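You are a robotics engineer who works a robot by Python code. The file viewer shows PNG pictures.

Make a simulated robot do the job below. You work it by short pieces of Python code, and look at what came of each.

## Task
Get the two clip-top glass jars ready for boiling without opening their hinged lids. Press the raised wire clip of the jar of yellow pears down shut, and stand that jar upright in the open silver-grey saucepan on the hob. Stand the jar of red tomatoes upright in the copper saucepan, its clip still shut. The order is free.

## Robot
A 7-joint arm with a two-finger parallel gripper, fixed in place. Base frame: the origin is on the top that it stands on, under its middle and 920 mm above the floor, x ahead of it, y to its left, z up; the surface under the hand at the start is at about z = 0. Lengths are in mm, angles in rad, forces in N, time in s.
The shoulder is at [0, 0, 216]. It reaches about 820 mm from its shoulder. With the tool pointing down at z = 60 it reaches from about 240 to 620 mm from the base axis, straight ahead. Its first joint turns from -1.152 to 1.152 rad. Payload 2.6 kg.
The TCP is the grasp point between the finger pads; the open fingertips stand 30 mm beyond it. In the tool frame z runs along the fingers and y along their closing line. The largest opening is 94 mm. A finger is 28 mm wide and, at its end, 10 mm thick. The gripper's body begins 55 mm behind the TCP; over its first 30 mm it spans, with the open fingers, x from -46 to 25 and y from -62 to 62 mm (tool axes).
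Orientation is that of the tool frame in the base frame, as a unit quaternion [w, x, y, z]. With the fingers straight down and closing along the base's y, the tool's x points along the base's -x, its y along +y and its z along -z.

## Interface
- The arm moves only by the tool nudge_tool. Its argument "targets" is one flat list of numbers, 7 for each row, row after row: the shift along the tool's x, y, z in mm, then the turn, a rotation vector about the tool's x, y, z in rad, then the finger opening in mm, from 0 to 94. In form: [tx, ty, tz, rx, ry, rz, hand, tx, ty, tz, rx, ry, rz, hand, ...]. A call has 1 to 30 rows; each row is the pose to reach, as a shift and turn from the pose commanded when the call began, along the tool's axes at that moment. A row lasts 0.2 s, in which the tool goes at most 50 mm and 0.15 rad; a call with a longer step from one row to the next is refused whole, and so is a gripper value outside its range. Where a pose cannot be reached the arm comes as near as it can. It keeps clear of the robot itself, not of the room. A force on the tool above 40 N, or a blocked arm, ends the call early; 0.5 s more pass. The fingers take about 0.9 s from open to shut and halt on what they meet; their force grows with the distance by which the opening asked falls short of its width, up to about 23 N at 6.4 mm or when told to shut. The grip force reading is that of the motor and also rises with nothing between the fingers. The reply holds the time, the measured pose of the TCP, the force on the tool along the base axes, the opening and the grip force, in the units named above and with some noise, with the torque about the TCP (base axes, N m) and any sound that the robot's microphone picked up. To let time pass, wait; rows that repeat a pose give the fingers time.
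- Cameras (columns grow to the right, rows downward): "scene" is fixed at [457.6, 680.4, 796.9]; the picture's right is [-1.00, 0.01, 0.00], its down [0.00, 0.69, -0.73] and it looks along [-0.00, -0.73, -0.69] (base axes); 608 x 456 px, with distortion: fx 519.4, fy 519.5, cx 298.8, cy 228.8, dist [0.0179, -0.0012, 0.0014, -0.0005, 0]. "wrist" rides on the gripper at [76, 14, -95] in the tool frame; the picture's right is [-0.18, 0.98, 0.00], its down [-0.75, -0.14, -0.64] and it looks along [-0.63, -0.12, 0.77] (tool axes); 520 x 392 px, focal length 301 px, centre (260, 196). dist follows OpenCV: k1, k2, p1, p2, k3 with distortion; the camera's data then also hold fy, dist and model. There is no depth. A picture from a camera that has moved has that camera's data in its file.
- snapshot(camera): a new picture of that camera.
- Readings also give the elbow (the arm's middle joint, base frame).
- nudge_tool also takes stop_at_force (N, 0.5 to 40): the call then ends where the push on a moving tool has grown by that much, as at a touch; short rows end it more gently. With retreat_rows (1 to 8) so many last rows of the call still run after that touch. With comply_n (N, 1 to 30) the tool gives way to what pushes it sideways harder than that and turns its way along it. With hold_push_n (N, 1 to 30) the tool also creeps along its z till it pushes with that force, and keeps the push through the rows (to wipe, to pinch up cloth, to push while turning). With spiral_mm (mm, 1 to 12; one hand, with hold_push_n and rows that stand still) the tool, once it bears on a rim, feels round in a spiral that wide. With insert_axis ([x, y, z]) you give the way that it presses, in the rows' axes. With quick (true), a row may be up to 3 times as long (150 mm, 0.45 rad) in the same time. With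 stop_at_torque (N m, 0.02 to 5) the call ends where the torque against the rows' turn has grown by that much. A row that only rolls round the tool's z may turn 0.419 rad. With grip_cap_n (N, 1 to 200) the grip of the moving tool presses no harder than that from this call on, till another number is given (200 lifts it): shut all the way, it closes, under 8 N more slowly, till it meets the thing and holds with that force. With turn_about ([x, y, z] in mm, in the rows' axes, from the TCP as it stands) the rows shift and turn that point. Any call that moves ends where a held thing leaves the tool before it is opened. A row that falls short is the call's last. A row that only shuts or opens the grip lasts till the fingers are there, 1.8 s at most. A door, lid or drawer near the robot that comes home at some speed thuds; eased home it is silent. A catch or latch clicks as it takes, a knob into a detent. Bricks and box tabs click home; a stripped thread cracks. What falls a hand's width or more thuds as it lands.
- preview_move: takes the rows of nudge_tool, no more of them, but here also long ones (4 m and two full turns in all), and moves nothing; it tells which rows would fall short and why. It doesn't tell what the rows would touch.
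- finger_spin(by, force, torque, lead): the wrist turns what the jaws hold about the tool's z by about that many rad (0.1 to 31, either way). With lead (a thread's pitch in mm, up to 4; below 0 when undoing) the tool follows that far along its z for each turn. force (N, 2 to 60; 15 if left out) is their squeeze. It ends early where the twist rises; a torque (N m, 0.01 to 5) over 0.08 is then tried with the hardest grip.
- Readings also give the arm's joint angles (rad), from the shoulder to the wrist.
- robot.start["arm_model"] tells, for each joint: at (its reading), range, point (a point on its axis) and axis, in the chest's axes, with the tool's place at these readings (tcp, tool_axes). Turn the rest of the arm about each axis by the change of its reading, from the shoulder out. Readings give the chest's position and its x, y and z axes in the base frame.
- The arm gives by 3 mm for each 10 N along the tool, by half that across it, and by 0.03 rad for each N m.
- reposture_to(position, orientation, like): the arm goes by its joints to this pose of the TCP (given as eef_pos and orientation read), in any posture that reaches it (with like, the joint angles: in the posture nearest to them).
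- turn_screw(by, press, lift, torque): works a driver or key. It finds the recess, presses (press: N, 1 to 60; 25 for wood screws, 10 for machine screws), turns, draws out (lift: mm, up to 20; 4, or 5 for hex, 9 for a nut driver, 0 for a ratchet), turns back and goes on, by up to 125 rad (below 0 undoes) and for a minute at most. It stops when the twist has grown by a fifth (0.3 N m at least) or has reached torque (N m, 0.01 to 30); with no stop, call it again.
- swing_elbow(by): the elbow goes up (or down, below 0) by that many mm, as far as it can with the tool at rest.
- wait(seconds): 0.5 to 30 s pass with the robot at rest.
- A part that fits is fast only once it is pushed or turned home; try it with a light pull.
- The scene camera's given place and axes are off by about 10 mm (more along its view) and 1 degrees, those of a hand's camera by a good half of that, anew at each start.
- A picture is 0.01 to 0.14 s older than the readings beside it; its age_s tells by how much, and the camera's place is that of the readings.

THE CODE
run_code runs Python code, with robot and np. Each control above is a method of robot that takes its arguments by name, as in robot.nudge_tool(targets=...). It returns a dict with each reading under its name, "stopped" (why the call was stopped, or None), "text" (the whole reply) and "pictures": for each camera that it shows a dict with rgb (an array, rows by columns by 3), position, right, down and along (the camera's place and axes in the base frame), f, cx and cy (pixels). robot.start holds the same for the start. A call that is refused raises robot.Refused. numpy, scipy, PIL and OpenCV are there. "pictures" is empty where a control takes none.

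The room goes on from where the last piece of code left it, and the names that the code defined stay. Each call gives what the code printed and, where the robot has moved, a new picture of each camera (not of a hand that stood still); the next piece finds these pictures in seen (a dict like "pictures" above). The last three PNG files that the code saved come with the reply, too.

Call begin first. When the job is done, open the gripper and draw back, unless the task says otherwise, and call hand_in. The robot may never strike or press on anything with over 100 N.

Request:
begin()

```text
The code runs in /workdir/runs/start0.
time_s: 0.0
eef_pos: [322.5, -139.8, 357.3]
orientation: [0.001, 0.0, 1.0, 0.0]
force: [-0.9, -0.1, -0.4]
torque: [0.01, 0.0, -0.01]
width: 94.0
grip_force: 0.1
joint angles: [0.405, 0.047, -0.003, 1.508, -0.628, 1.934, -1.035]
elbow: [39.5, -17.0, 525.3]
chest position: [1.1, -0.1, 216.5]
chest axes: [[1.0, -0.0002, 0.0], [0.0002, 1.0, 0.0], [0.0, 0.0, 1.0]]
at 0 s; pictures: scene, wrist
```

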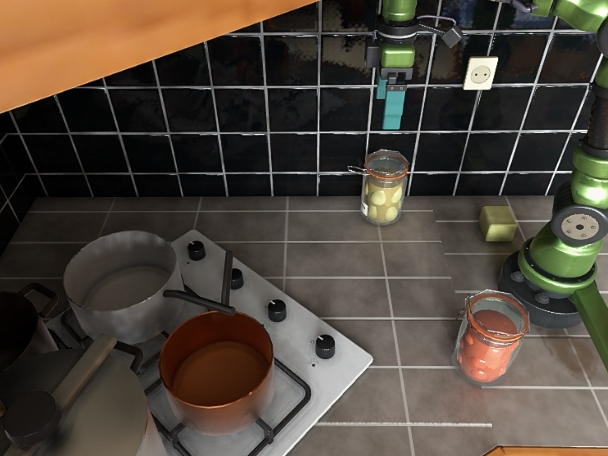

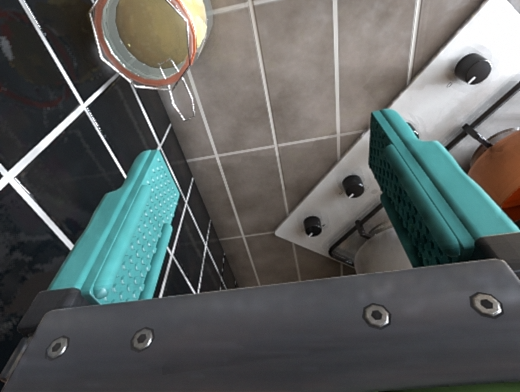

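```python
import numpy as np, cv2
from PIL import Image
print(robot.start.keys())
for k,v in robot.start.items():
    if k not in('pictures','text'): print(k,v)
for c,p in robot.start['pictures'].items():
    print(c,{k:v for k,v in p.items() if k!='rgb'})
def up(p,name,box=None,s=2):
    im=Image.fromarray(p['rgb'])
    if box: im=im.crop(box)
    im=im.resize((int(im.width*s),int(im.height*s)),Image.LANCZOS); im.save(name)
P=robot.start['pictures']
up(P['scene'],'s.png',s=2.5)
up(P['scene'],'s1.png',(330,130,440,240),8)
up(P['scene'],'s2.png',(430,275,550,395),8)
```

```text
dict_keys(['stopped', 'text', 'time_s', 'eef_pos', 'orientation', 'force', 'torque', 'width', 'grip_force', 'joint angles', 'elbow', 'chest position', 'chest axes', 'pictures', 'arm_model'])
stopped None
time_s 0.0
eef_pos [322.5, -139.8, 357.3]
orientation [0.001, 0.0, 1.0, 0.0]
force [-0.9, -0.1, -0.4]
torque [0.01, 0.0, -0.01]
width 94.0
grip_force 0.1
joint angles [0.405, 0.047, -0.003, 1.508, -0.628, 1.934, -1.035]
elbow [39.5, -17.0, 525.3]
chest position [1.1, -0.1, 216.5]
chest axes [[1.0, -0.0002, 0.0], [0.0002, 1.0, 0.0], [0.0, 0.0, 1.0]]
arm_model {'at': [0.40422, 0.04643, -0.00297, 1.50762, -0.62762, 1.93452, -1.03481], 'range': [[-1.11701, 1.11701], [-1.46608, 2.05949], [-2.56563, 2.56563], [0.03491, 2.56563], [-2.86234, 2.86234], [-2.86234, 2.86234], [-3.00197, 3.00197]], 'point': [[0.0, 0.0, -116.0], [0.0, 0.0, 0.0], [4.0, -1.7, 92.9], [38.7, -16.7, 308.4], [129.4, -55.8, 337.8], [322.9, -139.2, 341.4], [322.9, -139.2, 276.4]], 'axis': [[0.0, 0.0, -1.0], [0.3933, 0.9194, 0.0], [0.0427, -0.0183, 0.9989], [0.3961, 0.9182, -0.0001], [0.9181, -0.396, 0.0167], [0.7446, 0.4421, -0.5001], [0.0001, 0.0, -1.0]], 'slides': [False, False, False, False, False, False, False], 'tcp': [322.9, -139.3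, 141.4], 'tool_axes': [[-1.0, 0.0002, -0.0001], [0.0002, 1.0, -0.0001], [0.0001, 0.0, -1.0]]}
scene {'position': array([457.6, 680.4, 796.9]), 'right': array([-1.    ,  0.0059,  0.    ]), 'down': array([ 0.0041,  0.6864, -0.7273]), 'along': array([-0.0043, -0.7272, -0.6864]), 'f': 519.4, 'cx': 298.8, 'cy': 228.8, 'fy': 519.5, 'dist': array([ 0.0179, -0.0012,  0.0014, -0.0005,  0.    ]), 'model': 'radial', 'age_s': 0.123}
wrist {'position': array([ 246.2, -124.8,  451.7]), 'right': array([0.1841, 0.9829, 0.001 ]), 'down': array([ 0.7526, -0.1416,  0.6431]), 'along': array([ 0.6321, -0.1176, -0.7659]), 'f': 301.1, 'cx': 260.0, 'cy': 196.0, 'age_s': 0.113}
at 0 s; pictures: s.png, s1.png, s2.png
```

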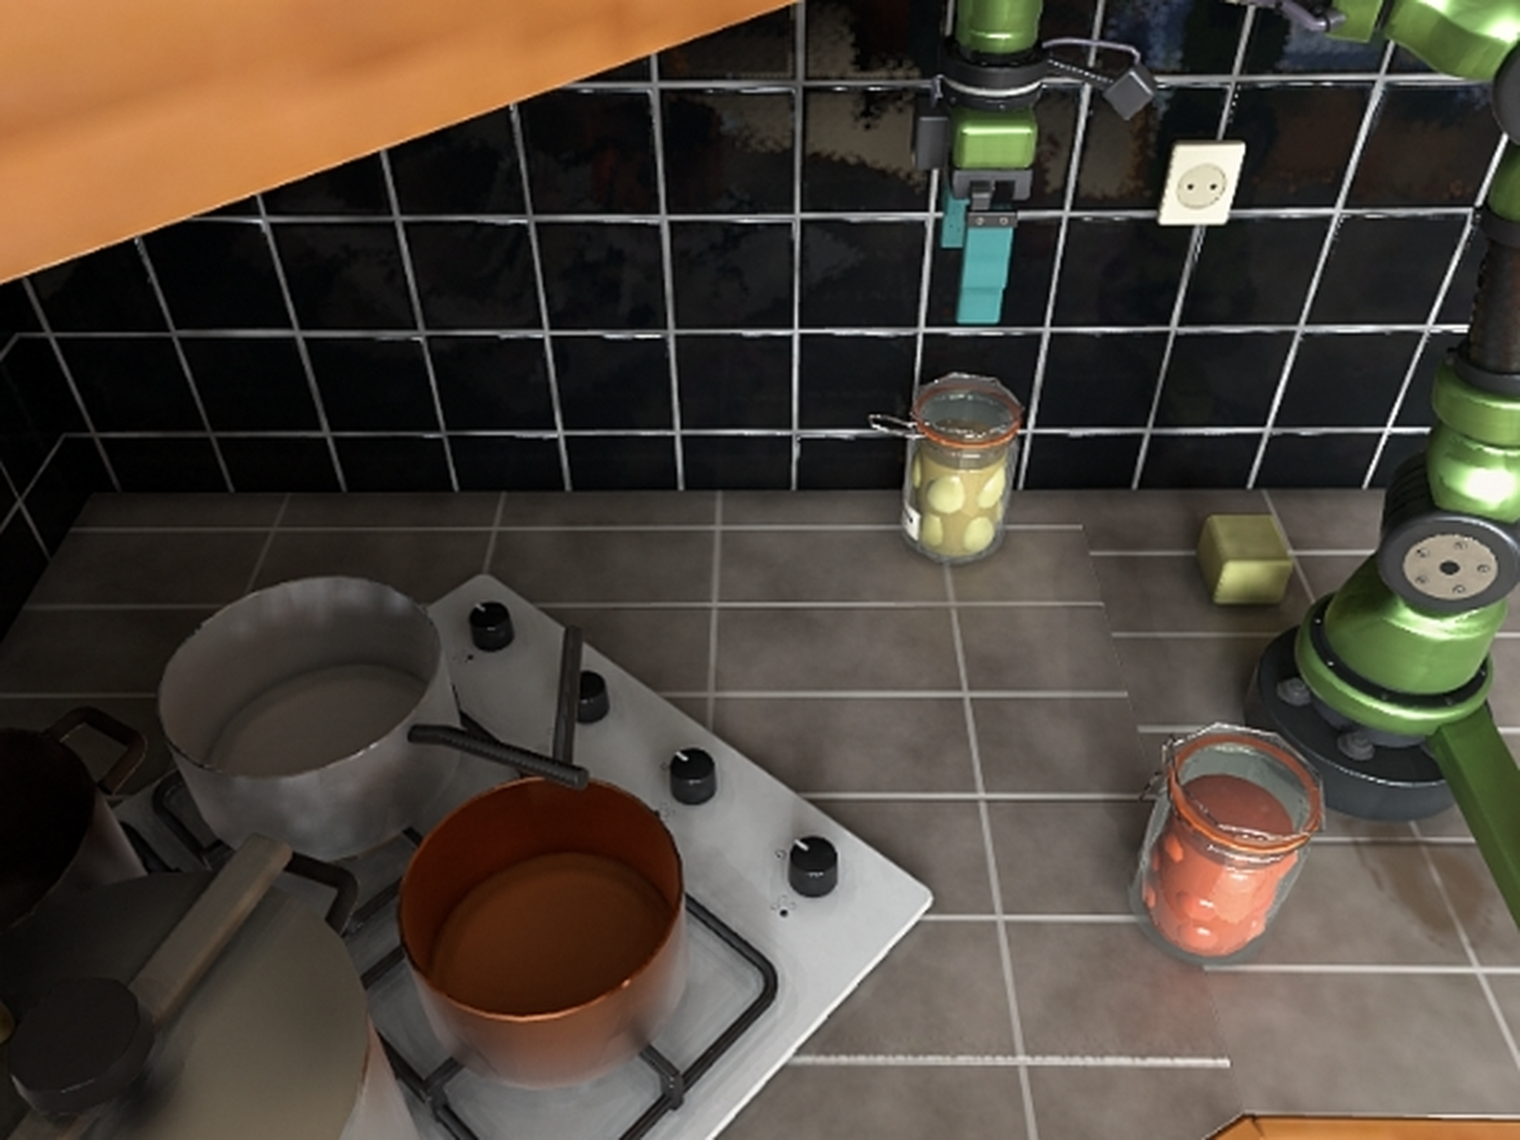

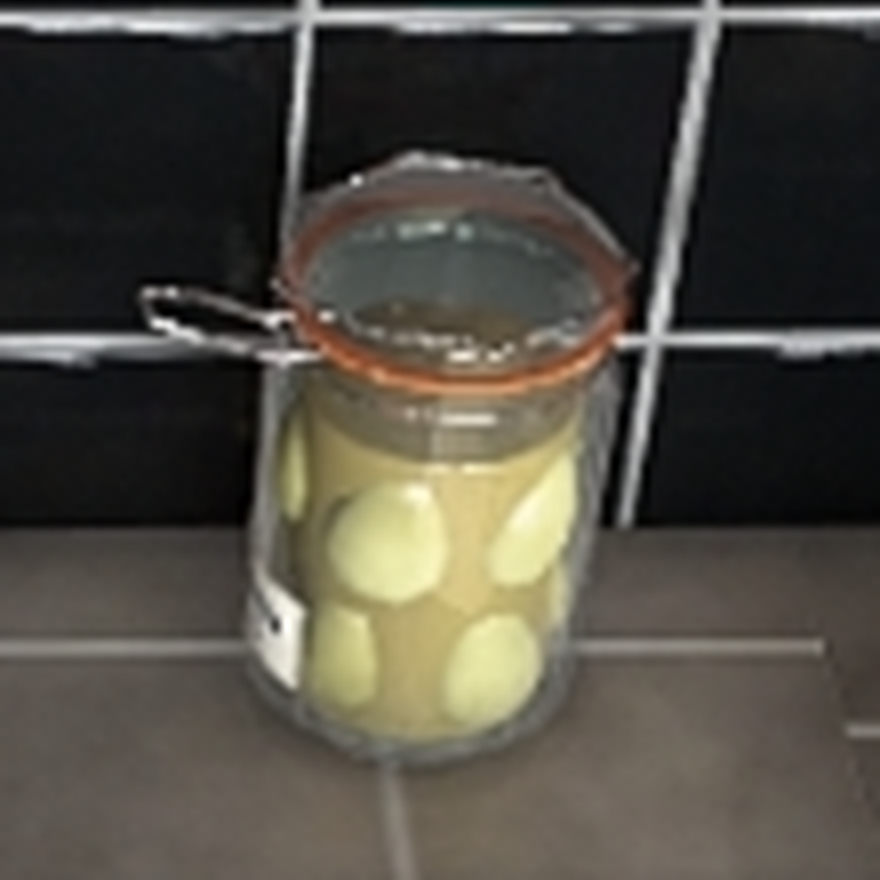

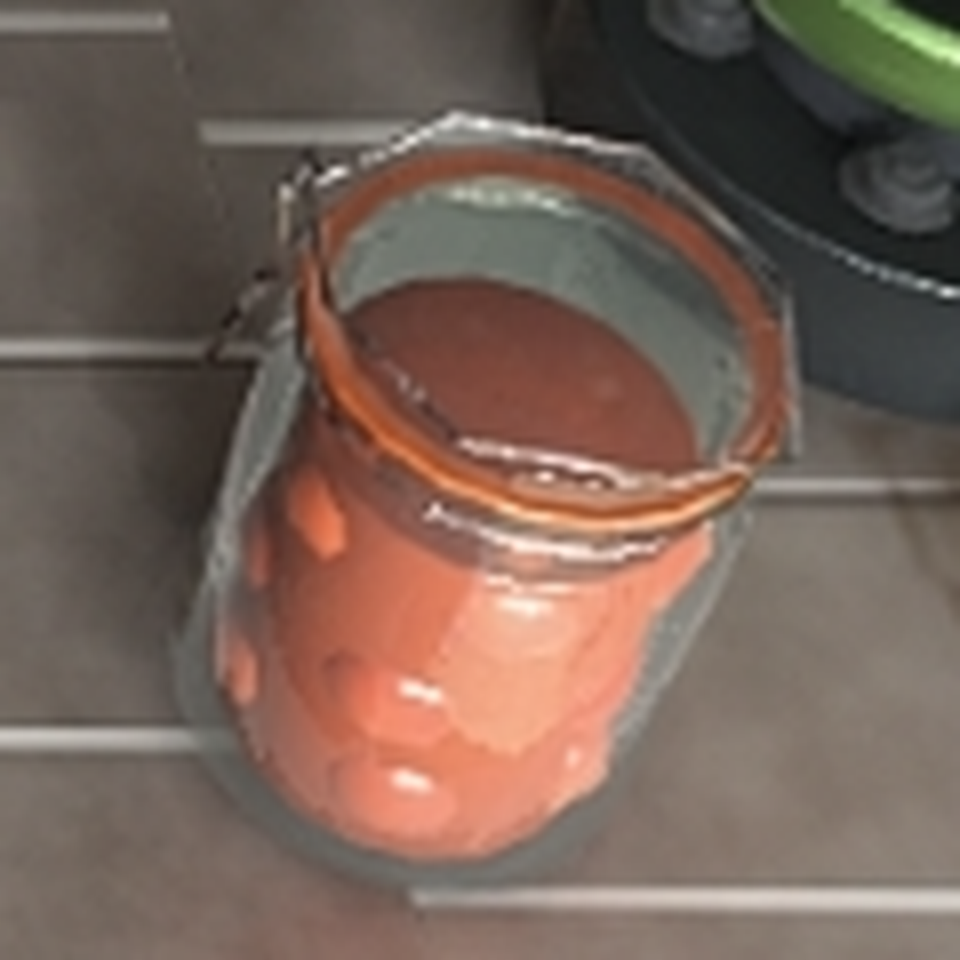

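```python
from scipy.spatial.transform import Rotation as Rot
def ray(p,u,v):
    if 'dist' in p:
        K=np.array([[p['f'],0,p['cx']],[0,p.get('fy',p['f']),p['cy']],[0,0,1]])
        x,y=cv2.undistortPoints(np.array([[[u,v]]],float),K,np.array(p['dist']))[0,0]
    else: x=(u-p['cx'])/p['f'];y=(v-p['cy'])/p['f']
    d=np.array(p['along'])+x*np.array(p['right'])+y*np.array(p['down'])
    return np.array(p['position'],float),d/np.linalg.norm(d)
def onz(p,u,v,z=0):
    o,d=ray(p,u,v); return o+d*(z-o[2])/d[2]
def proj(p,X):
    X=np.atleast_2d(np.array(X,float))-np.array(p['position'])
    x=X@p['right'];y=X@p['down'];z=X@p['along']
    x=x/z;y=y/z
    if 'dist' in p:
        k1,k2,p1,p2,k3=p['dist'];r2=x*x+y*y;f=1+k1*r2+k2*r2*r2
        x,y=x*f+2*p1*x*y+p2*(r2+2*x*x),y*f+p1*(r2+2*y*y)+2*p2*x*y
    return np.c_[p['cx']+p['f']*x,p['cy']+p.get('fy',p['f'])*y]
def tri(*obs):
    A=np.zeros((3,3));b=np.zeros(3);rs=[]
    for p,u,v in obs:
        o,d=ray(p,u,v);M=np.eye(3)-np.outer(d,d);A+=M;b+=M@o;rs.append((o,M))
    X=np.linalg.solve(A,b)
    return X,[round(float(np.linalg.norm(M@(X-o))),1) for o,M in rs]
np.set_printoptions(precision=1,suppress=True)
S0=P['scene'];W0=P['wrist']
print('pear base front',onz(S0,330+410/8,130+770/8), 'left',onz(S0,330+245/8,130+660/8),'right',onz(S0,330+580/8,130+680/8))
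print('wall',onz(S0,300,196),onz(S0,37,197),onz(S0,520,195.5))
print('tom base front',onz(S0,430+420/8,275+895/8),onz(S0,430+170/8,275+680/8),onz(S0,430+620/8,275+780/8))
print('pear top',tri((S0,330+455/8,130+285/8),(W0,146,27)))
print('clip tip',tri((S0,330+148/8,130+308/8),(W0,188,118)))
print('knob1',tri((S0,196.5,245),(W0,312,225)))
print('knob2',tri((S0,235,274),(W0,353,184)))
print('knob4',tri((S0,325.5,342),(W0,473,65)))
print('hob corner',tri((S0,193,230),(W0,275,233)))
up(W0,'w.png',(60,0,260,150),5)
```

```text
pear base front [ 267.3 -171.2   -0. ] left [ 309.3 -218.     0. ] right [ 213.9 -208.8    0. ]
wall [ 449.1 -278.3    0. ] [1074.6 -278.4    0. ] [ -77.3 -277.2    0. ]
tom base front [145.2 225.6   0. ] [186.3 173.7   0. ] [ 95.  198.5   0. ]
pear top (array([ 273.7, -236.5,  127.1]), [13.9, 13.9])
clip tip (array([ 360.3, -219.5,  139.7]), [18.2, 18.2])
knob1 (array([674.7, -97.1,  28.9]), [10.7, 10.7])
knob2 (array([589. , -17.9,  24.7]), [11.0, 11.0])
knob4 (array([416.5, 143. ,  18. ]), [10.3, 10.3])
hob corner (array([ 698.1, -171.1,    9.1]), [16.3, 16.3])
at 0 s; pictures: w.png
```

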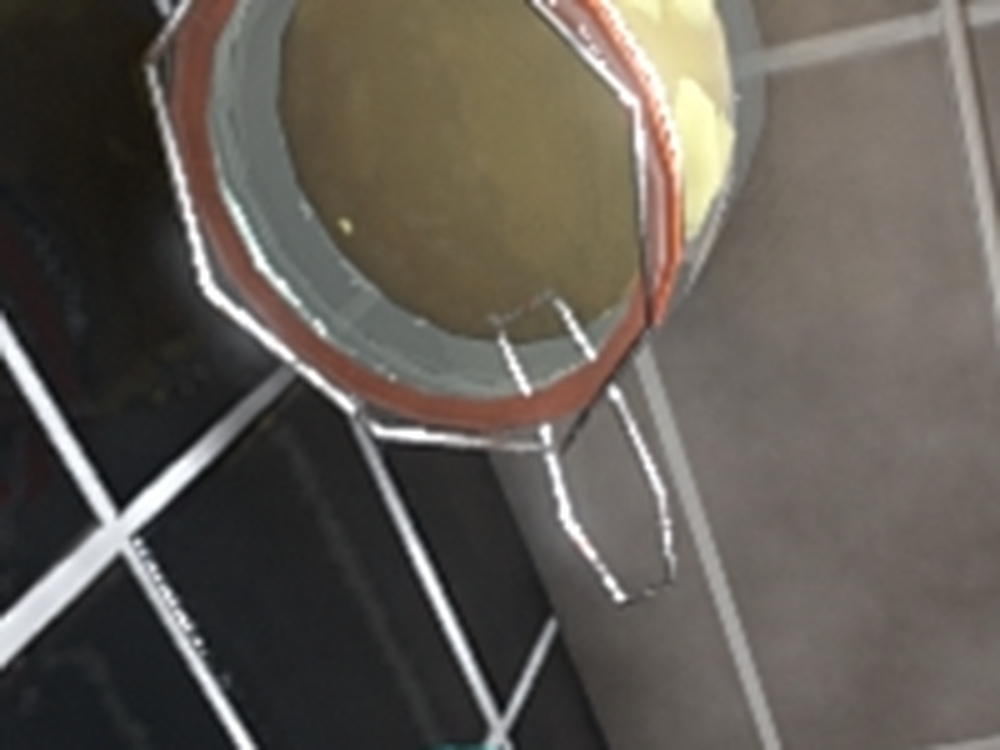

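```python
def q2R(q): return Rot.from_quat([q[1],q[2],q[3],q[0]]).as_matrix()
def R2q(R):
    x,y,z,w=Rot.from_matrix(R).as_quat(); return [w,x,y,z]
R0=np.diag([-1.,1,-1])
def Rz(a): return Rot.from_euler('z',a,degrees=True).as_matrix()
def Ry(a): return Rot.from_euler('y',a,degrees=True).as_matrix()
def Rx(a): return Rot.from_euler('x',a,degrees=True).as_matrix()
def down(yaw=0,pitch=0,roll=0):
    # yaw: direction (base) that the camera looks toward; pitch>0: fingers lean toward that direction
    return Rz(yaw)@Ry(-pitch)@Rx(roll)@R0
class St: pass
st=St(); st.p=np.array(robot.start['eef_pos']); st.R=q2R(robot.start['orientation']); st.w=94; st.last=robot.start
views=[]
def rows_to(wps,step=30,astep=0.1,hold=0):
    rows=[];p0,Ra=st.p.copy(),st.R.copy();w0=st.w
    for wp in wps:
        p1=np.array(wp[0],float) if wp[0] is not None else p0
        Rb=wp[1] if len(wp)>1 and wp[1] is not None else Ra
        w=wp[2] if len(wp)>2 and wp[2] is not None else w0
        rv=Rot.from_matrix(Ra.T@Rb).as_rotvec()
        n=max(1,int(np.ceil(max(np.linalg.norm(p1-p0)/step,np.linalg.norm(rv)/astep))))
        for i in range(1,n+1):
            rows.append((p0+(p1-p0)*i/n,Ra@Rot.from_rotvec(rv*i/n).as_matrix(),w))
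        p0,Ra,w0=p1,Rb,w
    rows+= [rows[-1]]*hold
    return rows
def flat(rows):
    out=[]
    for p,R,w in rows:
        out+=list(st.R.T@(p-st.p))+list(Rot.from_matrix(st.R.T@R).as_rotvec())+[w]
    return [float(x) for x in out]
def rep(r):
    R=q2R(r['orientation'])
    print('pos',r['eef_pos'],'z-axis',np.round(R[:,2],3).tolist(),'x-axis',np.round(R[:,0],3).tolist(),'F',r['force'],'T',r['torque'],'w',r['width'],'g',r['grip_force'],'stop',r['stopped'])
    print('   q',r['joint angles'],'elbow',r['elbow'])
    for l in r['text'].split('\n'):
        if any(k in l.lower() for k in('sound','heard','short','click','thud','mean')): print('   >>',l)
def sync(r):
    st.p=np.array(r['eef_pos']);st.R=q2R(r['orientation'])
def go(*wps,step=30,astep=0.1,hold=0,verbose=True,**kw):
    rows=rows_to(wps,step,astep,hold)
    while rows:
        ch,rows=rows[:30],rows[30:]
        r=robot.nudge_tool(targets=flat(ch),**kw); st.last=r
        st.w=ch[-1][2]
        if r['stopped']:
            sync(r); break
        st.p,st.R=ch[-1][0].copy(),ch[-1][1].copy()
        if np.linalg.norm(st.p-r['eef_pos'])>6: 
            print('!! off by',st.p-r['eef_pos']); print(r['text']); sync(r); break
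    if verbose: rep(r)
    return r
def prev(*wps,step=60,astep=0.3):
    rows=rows_to(wps,step,astep)
    r=robot.preview_move(targets=flat(rows[:30])); print(r['text']); return r
def snap(c='wrist'):
    r=robot.snapshot(camera=c); p=r['pictures'][c]
    p=dict(p); 
    if 'eef_pos' in r: p['eef']=np.array(r['eef_pos']);p['R']=q2R(r['orientation'])
    if c=='wrist': views.append(p)
    return p
W0=dict(W0);W0['eef']=st.p.copy();W0['R']=st.R.copy();views.append(W0)
prev(([290,-60,300],down(-90)))
prev(([290,-60,300],down(-60)))
```

```text
every row is in reach
every row is in reach
at 0 s; pictures: scene, wrist
```

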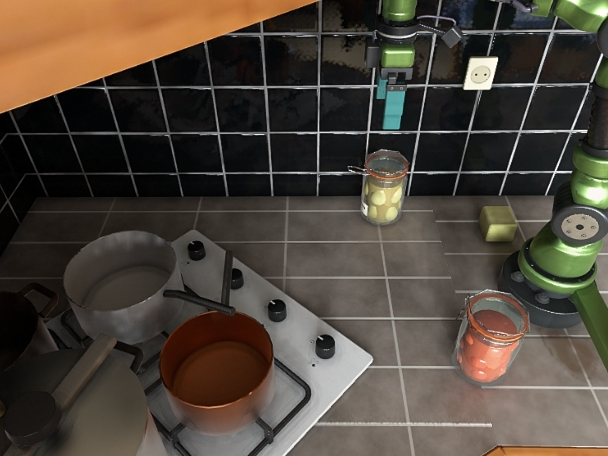

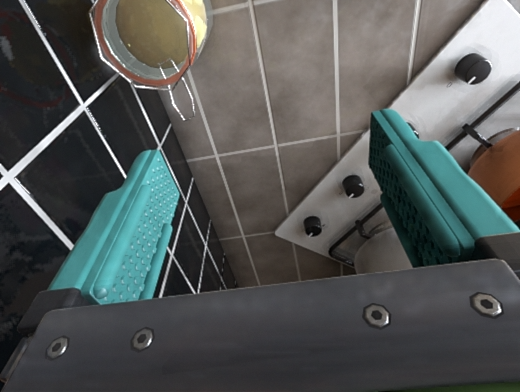

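```python
r=go(([350,0,350],down(0,20)))
print(r['text'])
a=snap(); sa=snap('scene'); print(a.keys())
up(a,'w.png',s=2)
```

```text
pos [351.5, 2.5, 350.3] z-axis [0.339, -0.003, -0.941] x-axis [-0.941, 0.004, -0.339] F [0.1, -0.2, -0.2] T [0.0, -0.01, 0.02] w 94.0 g 0.0 stop None
   q [0.23, -0.182, 0.202, 1.796, -0.351, 1.391, -0.428] elbow [-24.6, 10.8, 524.2]
time_s: 1.5
eef_pos: [351.5, 2.5, 350.3]
orientation: [0.172, 0.002, 0.985, -0.001]
force: [0.1, -0.2, -0.2]
torque: [0.0, -0.01, 0.02]
width: 94.0
grip_force: 0.0
joint angles: [0.23, -0.182, 0.202, 1.796, -0.351, 1.391, -0.428]
elbow: [-24.6, 10.8, 524.2]
joints allow a turn about the tool's z of: [3.665, -2.618]
chest position: [1.1, -0.1, 216.5]
chest axes: [[1.0, 0.0, 0.0], [0.0, 1.0, 0.0], [0.0, 0.0, 1.0]]
dict_keys(['position', 'right', 'down', 'along', 'f', 'cx', 'cy', 'age_s', 'rgb'])
at 2 s; pictures: scene, wrist, w.png
```

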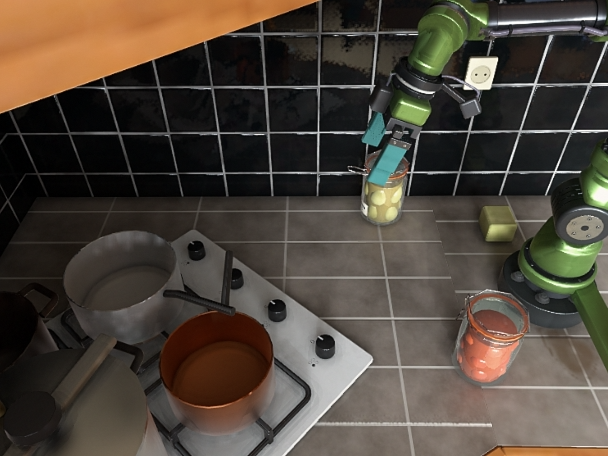

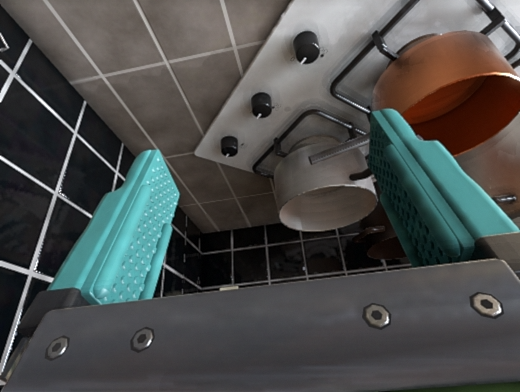

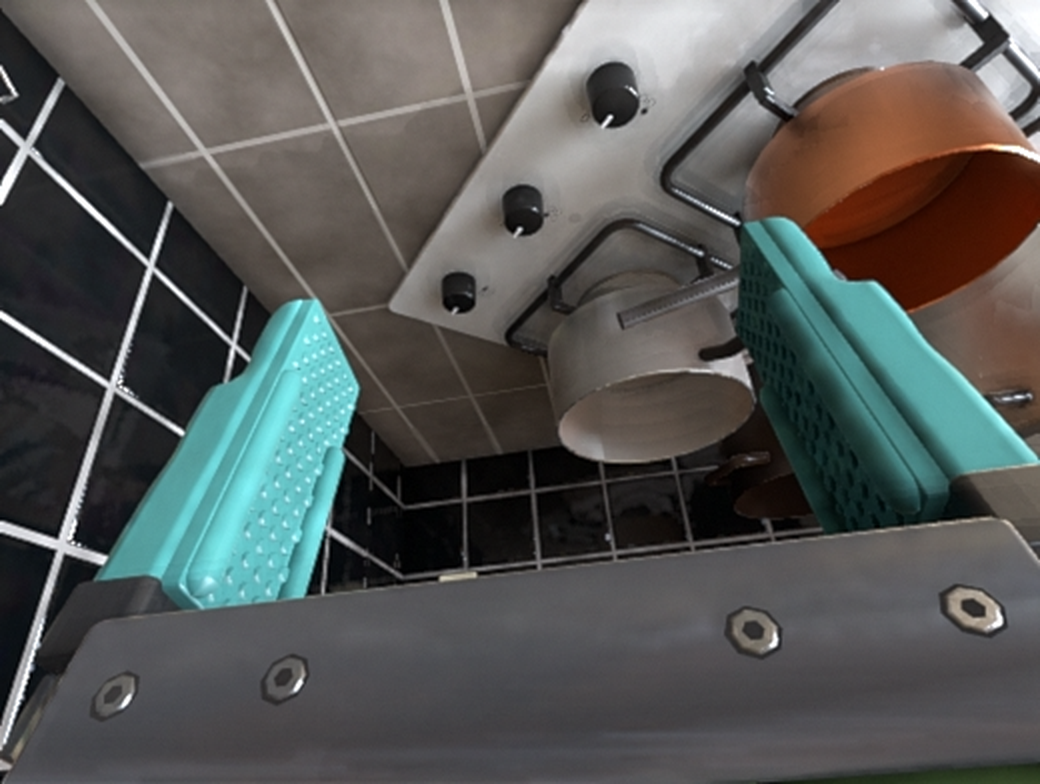

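```python
r=go(([400,50,350],down(0,0)),hold=1)
b=snap(); up(b,'w1.png',s=2)
r=go(([400,50,350],down(0,55)),hold=1)
c=snap(); up(c,'w2.png',s=2)
r=go(([330,-60,300],down(-80,0)),hold=1)
d=snap(); up(d,'w3.png',s=2)
```

```text
pos [401.6, 51.2, 350.9] z-axis [0.004, -0.004, -1.0] x-axis [-1.0, 0.006, -0.004] F [-1.0, 0.7, 1.4] T [-0.02, -0.01, 0.0] w 94.0 g 0.1 stop None
   q [0.117, 0.23, 0.311, 1.314, -0.712, 1.96, -0.452] elbow [95.3, -5.6, 512.1]
pos [399.5, 50.3, 349.4] z-axis [0.817, 0.003, -0.577] x-axis [-0.577, -0.001, -0.817] F [-0.8, 0.1, 0.4] T [0.01, 0.0, -0.04] w 94.0 g 0.0 stop None
   q [0.182, -0.314, 0.305, 2.135, -0.206, 0.417, 0.127] elbow [-66.9, 20.9, 518.9]
pos [331.0, -59.3, 300.6] z-axis [-0.005, -0.003, -1.0] x-axis [-0.171, 0.985, -0.002] F [0.8, 0.3, 0.2] T [-0.01, 0.01, -0.01] w 94.0 g 0.1 stop None
   q [0.583, -0.002, 0.407, 1.747, -0.511, 1.681, 0.712] elbow [25.2, -4.2, 525.9]
at 10 s; pictures: scene, wrist, w1.png, w2.png, w3.png
```

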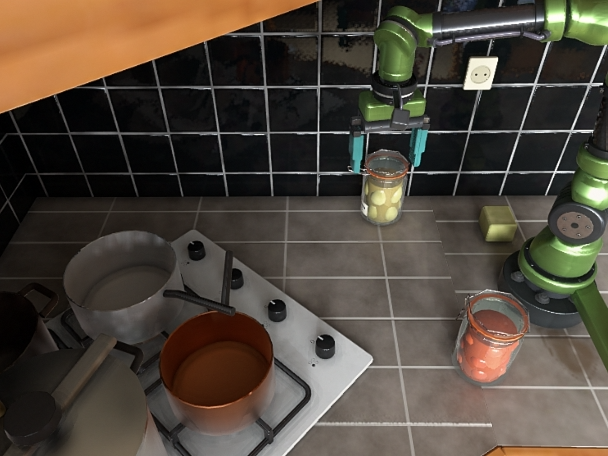

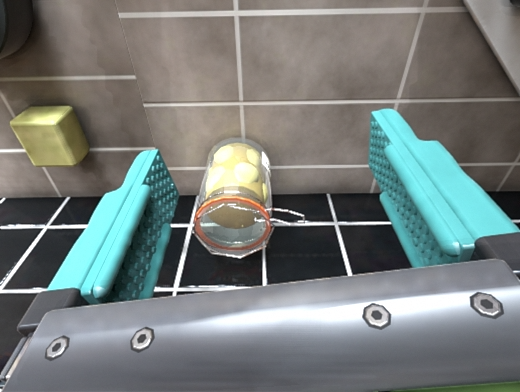

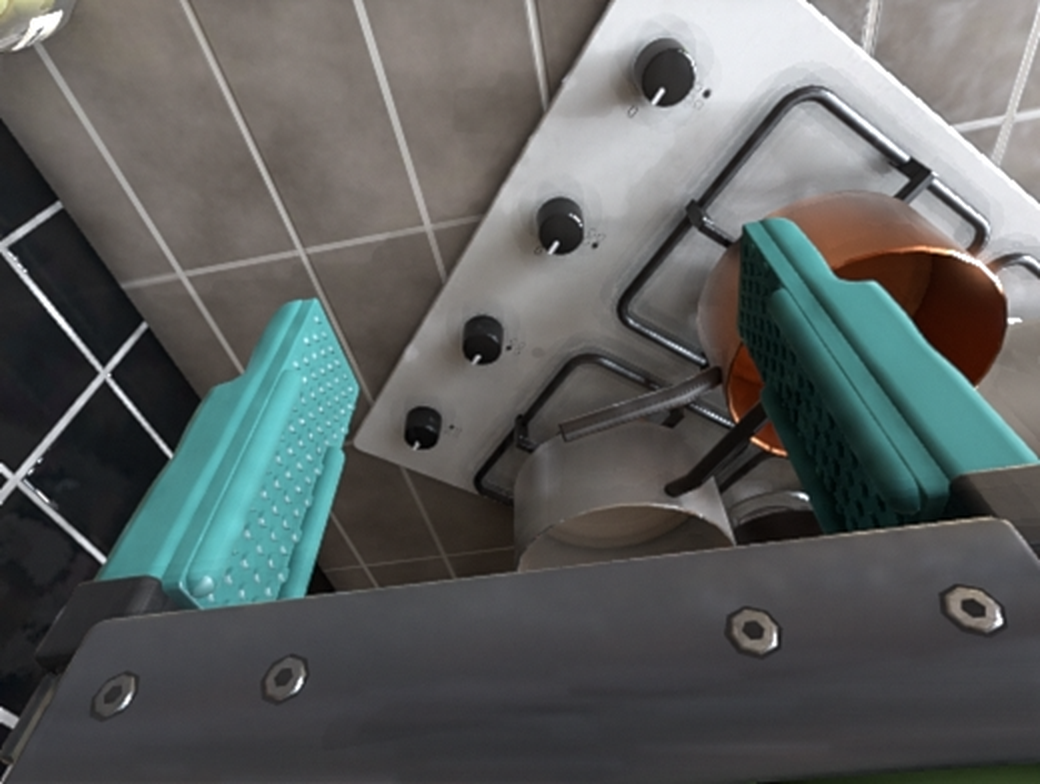

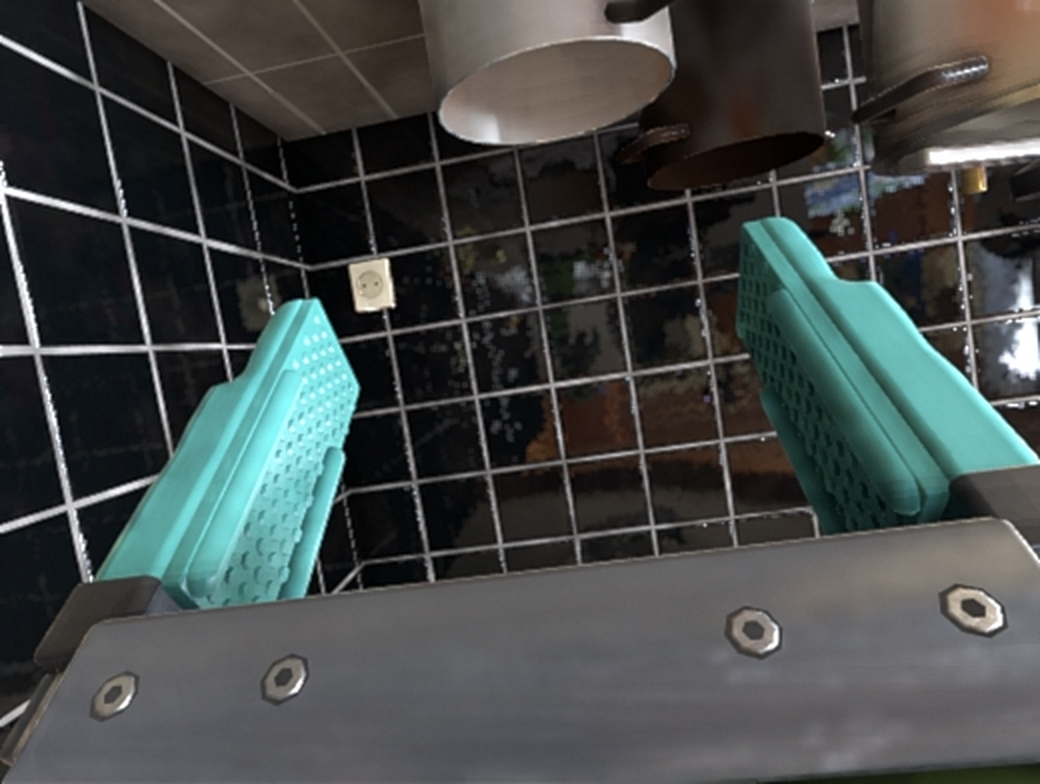

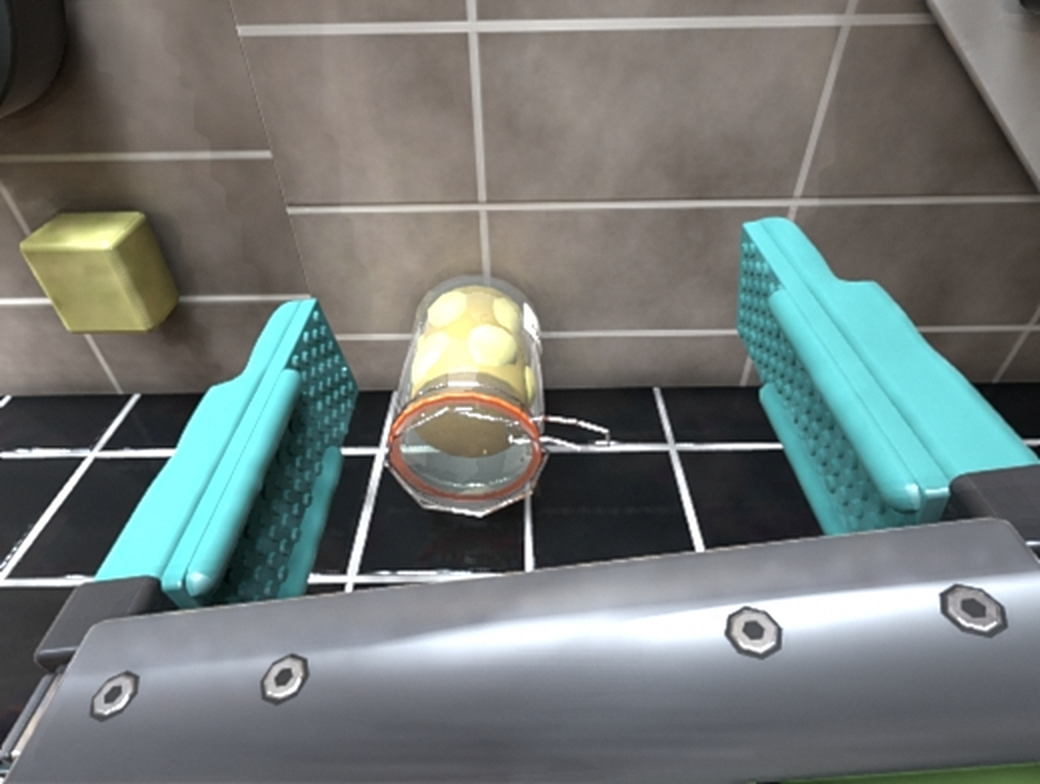

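```python
r=go(([300,-150,230],down(-80,0)),hold=1)
e=snap(); up(e,'w1.png',s=2)
r=go(([350,-150,230],down(-135,0)),hold=1)
f=snap(); up(f,'w2.png',s=2)
r=go(([290,-170,250],down(-40,0)),hold=1)
g=snap(); up(g,'w3.png',s=2)
```

```text
pos [301.9, -149.3, 232.1] z-axis [-0.005, -0.003, -1.0] x-axis [-0.173, 0.985, -0.002] F [-0.6, 0.0, 0.5] T [0.0, 0.0, 0.0] w 94.0 g 0.2 stop None
   q [0.707, 0.04, 0.257, 1.925, -0.412, 1.395, 0.555] elbow [33.7, -19.0, 526.0]
pos [350.3, -149.4, 230.8] z-axis [-0.005, 0.002, -1.0] x-axis [0.709, 0.705, -0.002] F [0.5, -0.1, 0.3] T [-0.02, 0.0, -0.02] w 94.0 g 0.2 stop None
   q [0.585, 0.185, 0.208, 1.758, -0.45, 1.433, 1.581] elbow [71.5, -41.4, 514.3]
pos [289.1, -169.2, 251.3] z-axis [-0.004, -0.001, -1.0] x-axis [-0.767, 0.641, 0.003] F [0.6, -0.1, -0.1] T [0.03, -0.01, 0.03] w 94.0 g 0.0 stop None
   q [0.719, 0.019, 0.195, 1.885, -0.433, 1.471, -0.251] elbow [29.6, -16.2, 525.4]
at 18 s; pictures: scene, wrist, w1.png, w2.png, w3.png
```

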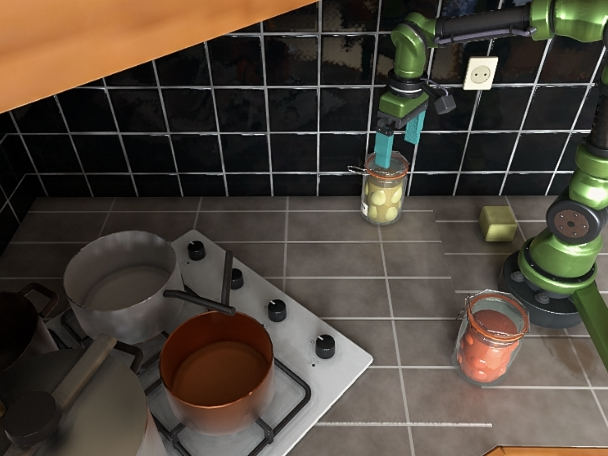

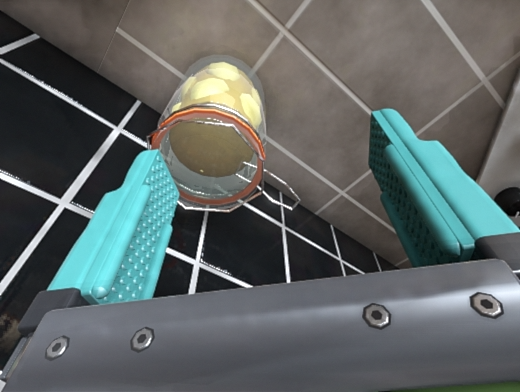

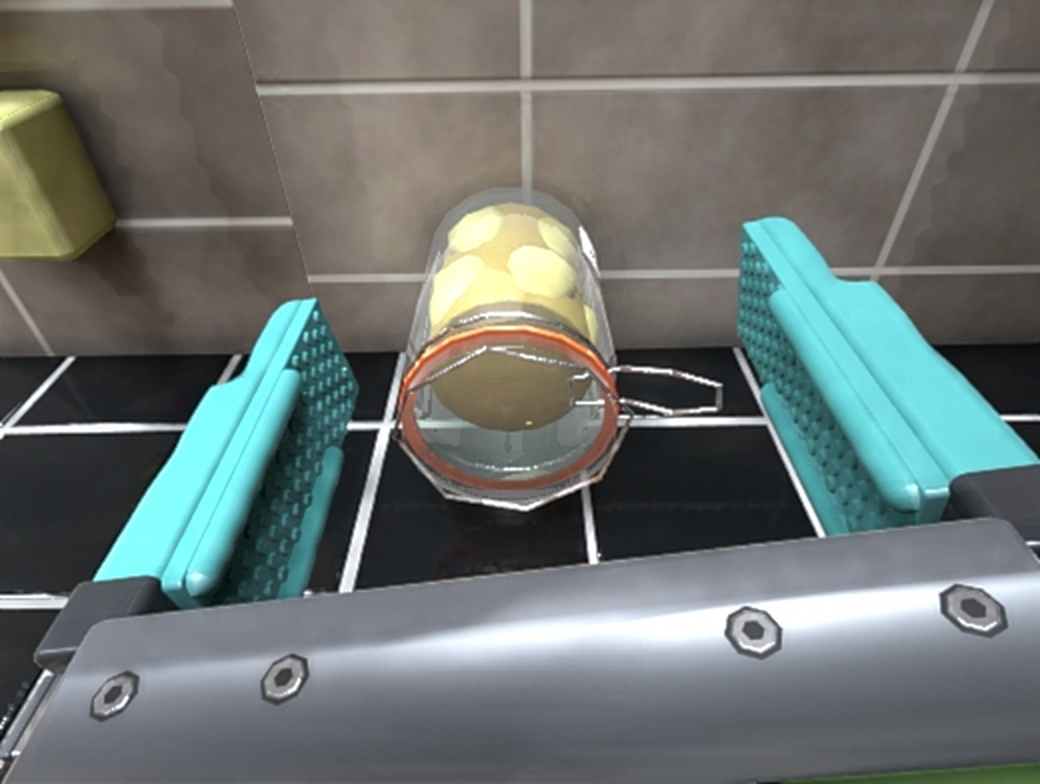

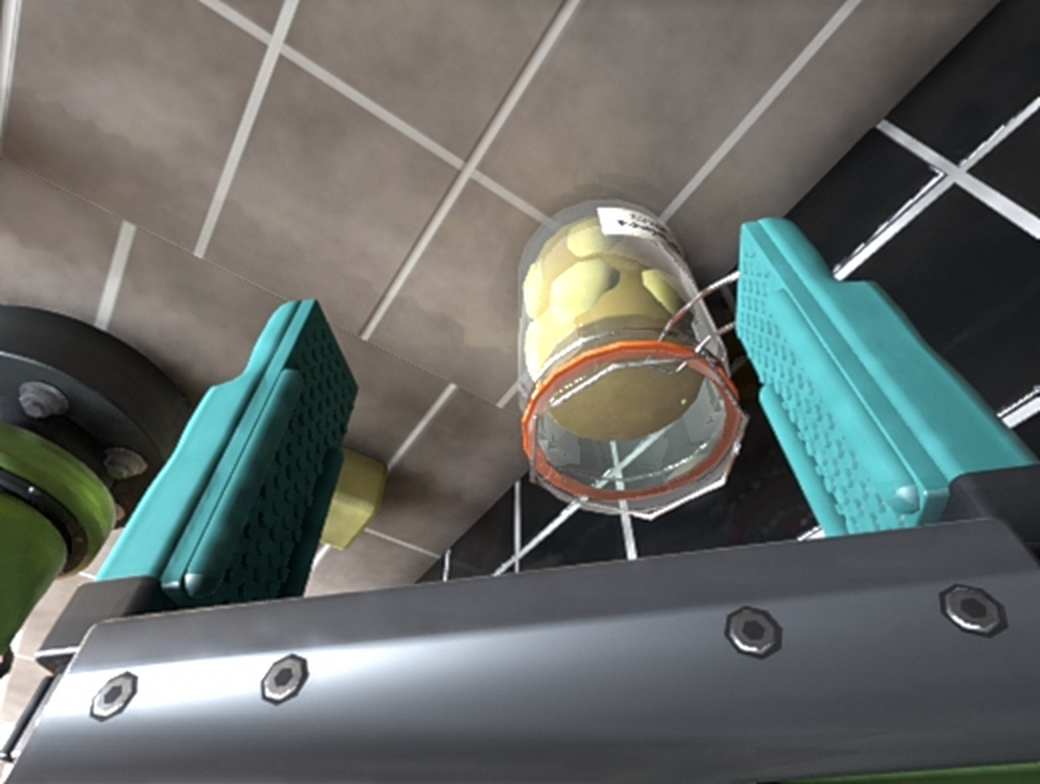

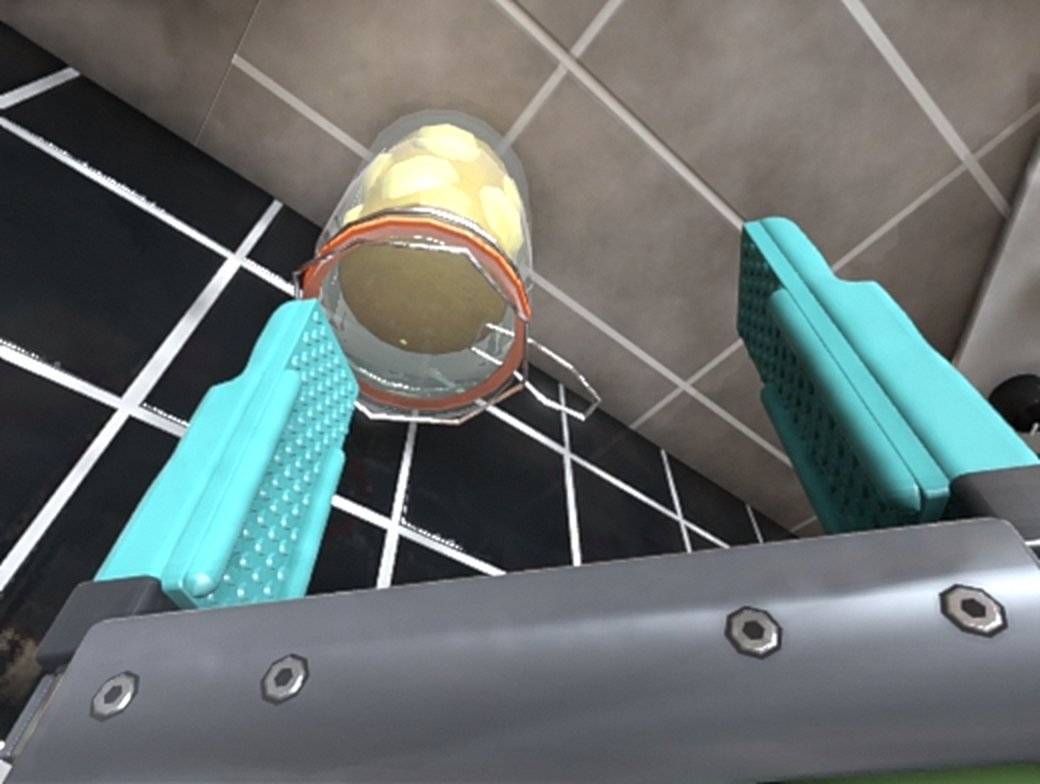

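```python
from scipy.optimize import least_squares, minimize
from scipy.ndimage import map_coordinates, gaussian_filter
def refine(p,u,v,rad=5):
    G=gaussian_filter(p['rgb'].astype(float).mean(2),0.6)
    yy,xx=np.mgrid[-rad:rad+.1:.5,-rad:rad+.1:.5];m=xx**2+yy**2<=rad*rad;xx=xx[m];yy=yy[m]
    def c(z):
        A=map_coordinates(G,[z[1]-.5+yy,z[0]-.5+xx],order=1,mode='nearest');B=map_coordinates(G,[z[1]-.5-yy,z[0]-.5-xx],order=1,mode='nearest')
        return -np.corrcoef(A,B)[0,1]
    r=minimize(c,[u,v],method='Nelder-Mead',options=dict(initial_simplex=[[u,v],[u+.7,v],[u,v+.7]],xatol=.02))
    if np.hypot(r.x[0]-u,r.x[1]-v)>2 or r.fun>-0.6: return u,v
    return tuple(r.x)
V=dict(W0=W0,a=a,b=b,d=d,e=e,f=f,g=g,S=S0)
man={'W0':(1,{'21':(216,155),'22':(273,145.5),'23':(339,135)}),
'a':(2,{'21':(203,152),'22':(333,124),'23':(468,95),'hc':(389,308)}),
'b':(2,{'21':(181,274),'22':(302,251),'23':(429,227),'hc':(355,443)}),
'd':(2,{'13':(473,25),'12':(483,206),'22':(797,202),'23':(846,19),'21':(757,331),'wA':(670,447)}),
'e':(2,{'12':(526,85),'22':(955,80),'21':(877,272)}),
'f':(2,{'13':(277,44),'12':(468,170)}),
'g':(2,{'12':(570,62),'23':(970,161),'21':(686,385)}),
'S':(2.5,{'22':(715,605),'12':(955,604),'13':(968,694),'23':(711,693),'21':(717,526),'hc':(484,573)})}
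for k,(s,D) in man.items():
    for n,(u,v) in D.items():
        print(k,n,onz(V[k],u/s,v/s))
```

```text
W0 21 [ 512.2 -252.8    0. ]
W0 22 [ 511.8 -151.4    0. ]
W0 23 [512.4 -39.6   0. ]
a 21 [ 514.  -256.1    0. ]
a 22 [ 513.1 -148.2    0. ]
a 23 [512.2 -42.7   0. ]
a hc [ 732.3 -186.5    0. ]
b 21 [ 514.2 -257.4    0. ]
b 22 [ 513.7 -149.9    0. ]
b 23 [513.2 -43.2   0. ]
b hc [ 729.  -186.9   -0. ]
d 13 [302.6 -40.7   0. ]
d 12 [ 302.6 -146.8    0. ]
d 22 [ 514.4 -146.5    0. ]
d 23 [512.  -40.5   0. ]
d 21 [ 512.5 -251.1    0. ]
d wA [ 463.1 -379.7    0. ]
e 12 [ 305.1 -146.8    0. ]
e 22 [ 515.6 -146.6    0. ]
e 21 [ 516.4 -252.     0. ]
f 13 [300.5 -41.4   0. ]
f 12 [ 300.6 -147.8    0. ]
g 12 [ 301.3 -147.     0. ]
g 23 [508.7 -40.7   0. ]
g 21 [ 511.2 -249.9   -0. ]
S 22 [ 480.7 -122.2   -0. ]
S 12 [ 271.7 -122.3    0. ]
S 13 [273.9 -18.5   0. ]
S 23 [482.7 -20.7  -0. ]
S 21 [ 480.1 -226.3    0. ]
S hc [ 687.3 -164.     0. ]
at 18 s; pictures: none, as the robot has not moved
```

```python
obs=[]
for k,(s,D) in man.items():
    for n,(u,v) in D.items():
        if n in('wA',): continue
        uu,vv=(refine(V[k],u/s,v/s) if n!='hc' else (u/s,v/s))
        obs.append((k,n,uu,vv))
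extra={'S':(2.5,{'14':(982,797),'15':(998,917),'31':(497,527),'41':(278,527),
  'k1':(490,617),'k3':(691,767),'k4':(814,856),'w1':(797,434),'w2':(797,331),'w3':(678,435),'w4':(921,331),'w5':(1046,329),'w6':(670,334)}),
 'a':(2,{'k1':(459,296),'k3':(613,103),'w3':(152,264),'w1':(26,143)}),
 'b':(2,{'k1':(422,432),'k3':(561,231),'k4':(666,79)}),
 'd':(2,{'w1':(670,447)}),
 'g':(2,{'w1':(568,452),'w3':(683,520)}),
}
for k,(s,D) in extra.items():
    for n,(u,v) in D.items():
        if n[0]=='w': 
            o,dd=ray(V[k],u/s,v/s); print(k,n,o+dd*(-303-o[1])/dd[1])
for k,pts in {'g':[(238,257),(130,406),(395,525)],'b':[(6,245),(105,374)],'a':[(112,388),(62,547)],'f':[(957,172)],'d':[(100,453),(353,580)]}.items():
    for u,v in pts:
        o,dd=ray(V[k],u/2,v/2); print(k,(u,v),o+dd*(-303-o[1])/dd[1])
print(onz(d,330,193),onz(e,350,174),onz(g,100,75),onz(f,440,62))
```

```text
S w1 [ 404.4 -303.    48.1]
S w2 [ 407.4 -303.   162.2]
S w3 [ 517.1 -303.    47.4]
S w4 [ 297.4 -303.   161.8]
S w5 [ 186.9 -303.   163.4]
S w6 [ 520.1 -303.   159.5]
a w3 [ 545.5 -303.    77.7]
a w1 [ 434.8 -303.    77.9]
d w1 [ 437.9 -303.    75.8]
g w1 [ 436.3 -303.    75.7]
g w3 [ 546.9 -303.    73.8]
g (238, 257) [ 220.1 -303.    79.5]
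g (130, 406) [ 222.1 -303.   187.8]
g (395, 525) [ 329.3 -303.   185.8]
b (6, 245) [ 439.6 -303.    77.9]
b (105, 374) [ 547.7 -303.    81.5]
a (112, 388) [ 546.  -303.   188.9]
a (62, 547) [ 547.3 -303.   297.3]
f (957, 172) [ 441.  -303.    79.4]
d (100, 453) [  10.  -303.    78.4]
d (353, 580) [ 224.8 -303.   187.4]
[ 444.  -306.5    0. ] [ 420.1 -307.7    0. ] [ 171.2 -311.1    0. ] [ 440.8 -310.5    0. ]
at 18 s; pictures: none, as the robot has not moved
```

```python
extra['g'][1].update({'w7':(238,257),'w5':(130,406),'w4':(395,525)})
extra['b'][1].update({'w1':(6,245),'w3':(105,374)})
extra['a'][1].update({'w6':(112,388)})
extra['f']=(2,{'w1':(957,172)})
extra['d'][1].update({'w5':(353,580)})
for k,(s,D) in extra.items():
    for n,(u,v) in D.items():
        uu,vv=(refine(V[k],u/s,v/s) if n[0]!='k' and u>15 else (u/s,v/s))
        obs.append((k,n,uu,vv))
from collections import Counter
cnt=Counter(o[1] for o in obs); obs=[o for o in obs if cnt[o[1]]>1]
names=sorted(set(o[1] for o in obs))
def corr(p,x):
    M=np.c_[p['right'],p['down'],p['along']]
    U,_,Vt=np.linalg.svd(M);M=U@Vt
    M2=M@Rot.from_rotvec(x[3:6]).as_matrix()
    q=dict(p);q['position']=np.array(p['position'])+M@x[:3];q['right'],q['down'],q['along']=M2.T
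    return q
X0=np.array([tri(*[(V[k],u,v) for k,m,u,v in obs if m==n])[0] for n in names])
wk=[k for k in V if k!='S']
def res(x):
    X=x[12+6*len(wk):].reshape(-1,3);out=[]
    C={k:corr(corr(V[k],x[:6]),x[12+6*i:18+6*i]) for i,k in enumerate(wk)};C['S']=corr(S0,x[6:12])
    for k,n,u,v in obs:
        out+=list((proj(C[k],X[names.index(n)])[0]-[u,v])/(0.4 if n[0] not in'kh' else 1))
    out+=list(x[:3]/4)+list(x[3:6]/0.008)+list(x[6:9]/12)+list(x[9:12]/0.018)
    for i in range(len(wk)): out+=list(x[12+6*i:15+6*i]/0.7)+list(x[15+6*i:18+6*i]/0.002)
    zs=[X[i,2] for i,n in enumerate(names) if n[0].isdigit()]
    out+=list((np.array(zs)-np.mean(zs))/0.3)+[np.mean(zs)/2]
    return np.array(out)
sol=least_squares(res,np.r_[np.zeros(12+6*len(wk)),X0.ravel()],x_scale='jac',loss='soft_l1')
np.set_printoptions(precision=4);print(sol.x[:12]);np.set_printoptions(precision=1)
for n,X in zip(names,sol.x[12+6*len(wk):].reshape(-1,3)): print(n,X)
print(np.sqrt(np.mean(sol.fun[:2*len(obs)]**2)))
xw=sol.x[:6].copy();xs=sol.x[6:12].copy()
def C(p): return corr(p,xs if 'dist' in p else xw)
```

```text
[-4.0332 -2.9024  3.0734 -0.0024  0.0059  0.0082 -3.1883 -4.1863  0.3884
  0.012  -0.0241 -0.0012]
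12 [ 302.5 -146.7    1.1]
13 [302.5 -41.3   1. ]
21 [ 511.5 -251.3    1. ]
22 [ 511.9 -147.6    1. ]
23 [511.5 -41.7   1. ]
hc [ 720.8 -181.9    6.4]
k1 [ 699.1 -101.5   27.3]
k3 [521.7  58.3  28.6]
k4 [432.9 137.9  30.9]
w1 [ 439.7 -308.9   68.4]
w3 [ 549.6 -307.9   70.6]
w4 [ 329.6 -309.2  179.3]
w5 [ 220.5 -304.1  182. ]
w6 [ 549.6 -307.9  180.6]
0.9359430041480478
at 18 s; pictures: none, as the robot has not moved
```

```python
def gridup(p,name,box,s,marks=None,step=10):
    from PIL import ImageDraw
    im=Image.fromarray(p['rgb']).crop(box);im=im.resize((int(im.width*s),int(im.height*s)),Image.BICUBIC)
    D=ImageDraw.Draw(im)
    for x in range((box[0]//step+1)*step,box[2],step):
        D.line([((x-box[0])*s,0),((x-box[0])*s,8)],fill=(0,255,255));D.text(((x-box[0])*s+2,8),str(x),fill=(0,255,255))
    for y in range((box[1]//step+1)*step,box[3],step):
        D.line([(0,(y-box[1])*s),(8,(y-box[1])*s)],fill=(0,255,255));D.text((10,(y-box[1])*s-5),str(y),fill=(0,255,255))
    if marks is not None:
        for u,v in proj(C(p),marks):
            x=(u-box[0])*s;y=(v-box[1])*s;D.ellipse([x-1.5,y-1.5,x+1.5,y+1.5],fill=(0,255,0))
    if name: im.save(name)
    return im
gridup(e,'w1.png',(190,80,380,270),6)
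gridup(f,'w2.png',(240,85,400,270),6)
gridup(g,'w3.png',(130,45,320,225),6)
```

```text
at 18 s; pictures: w1.png, w2.png, w3.png
```

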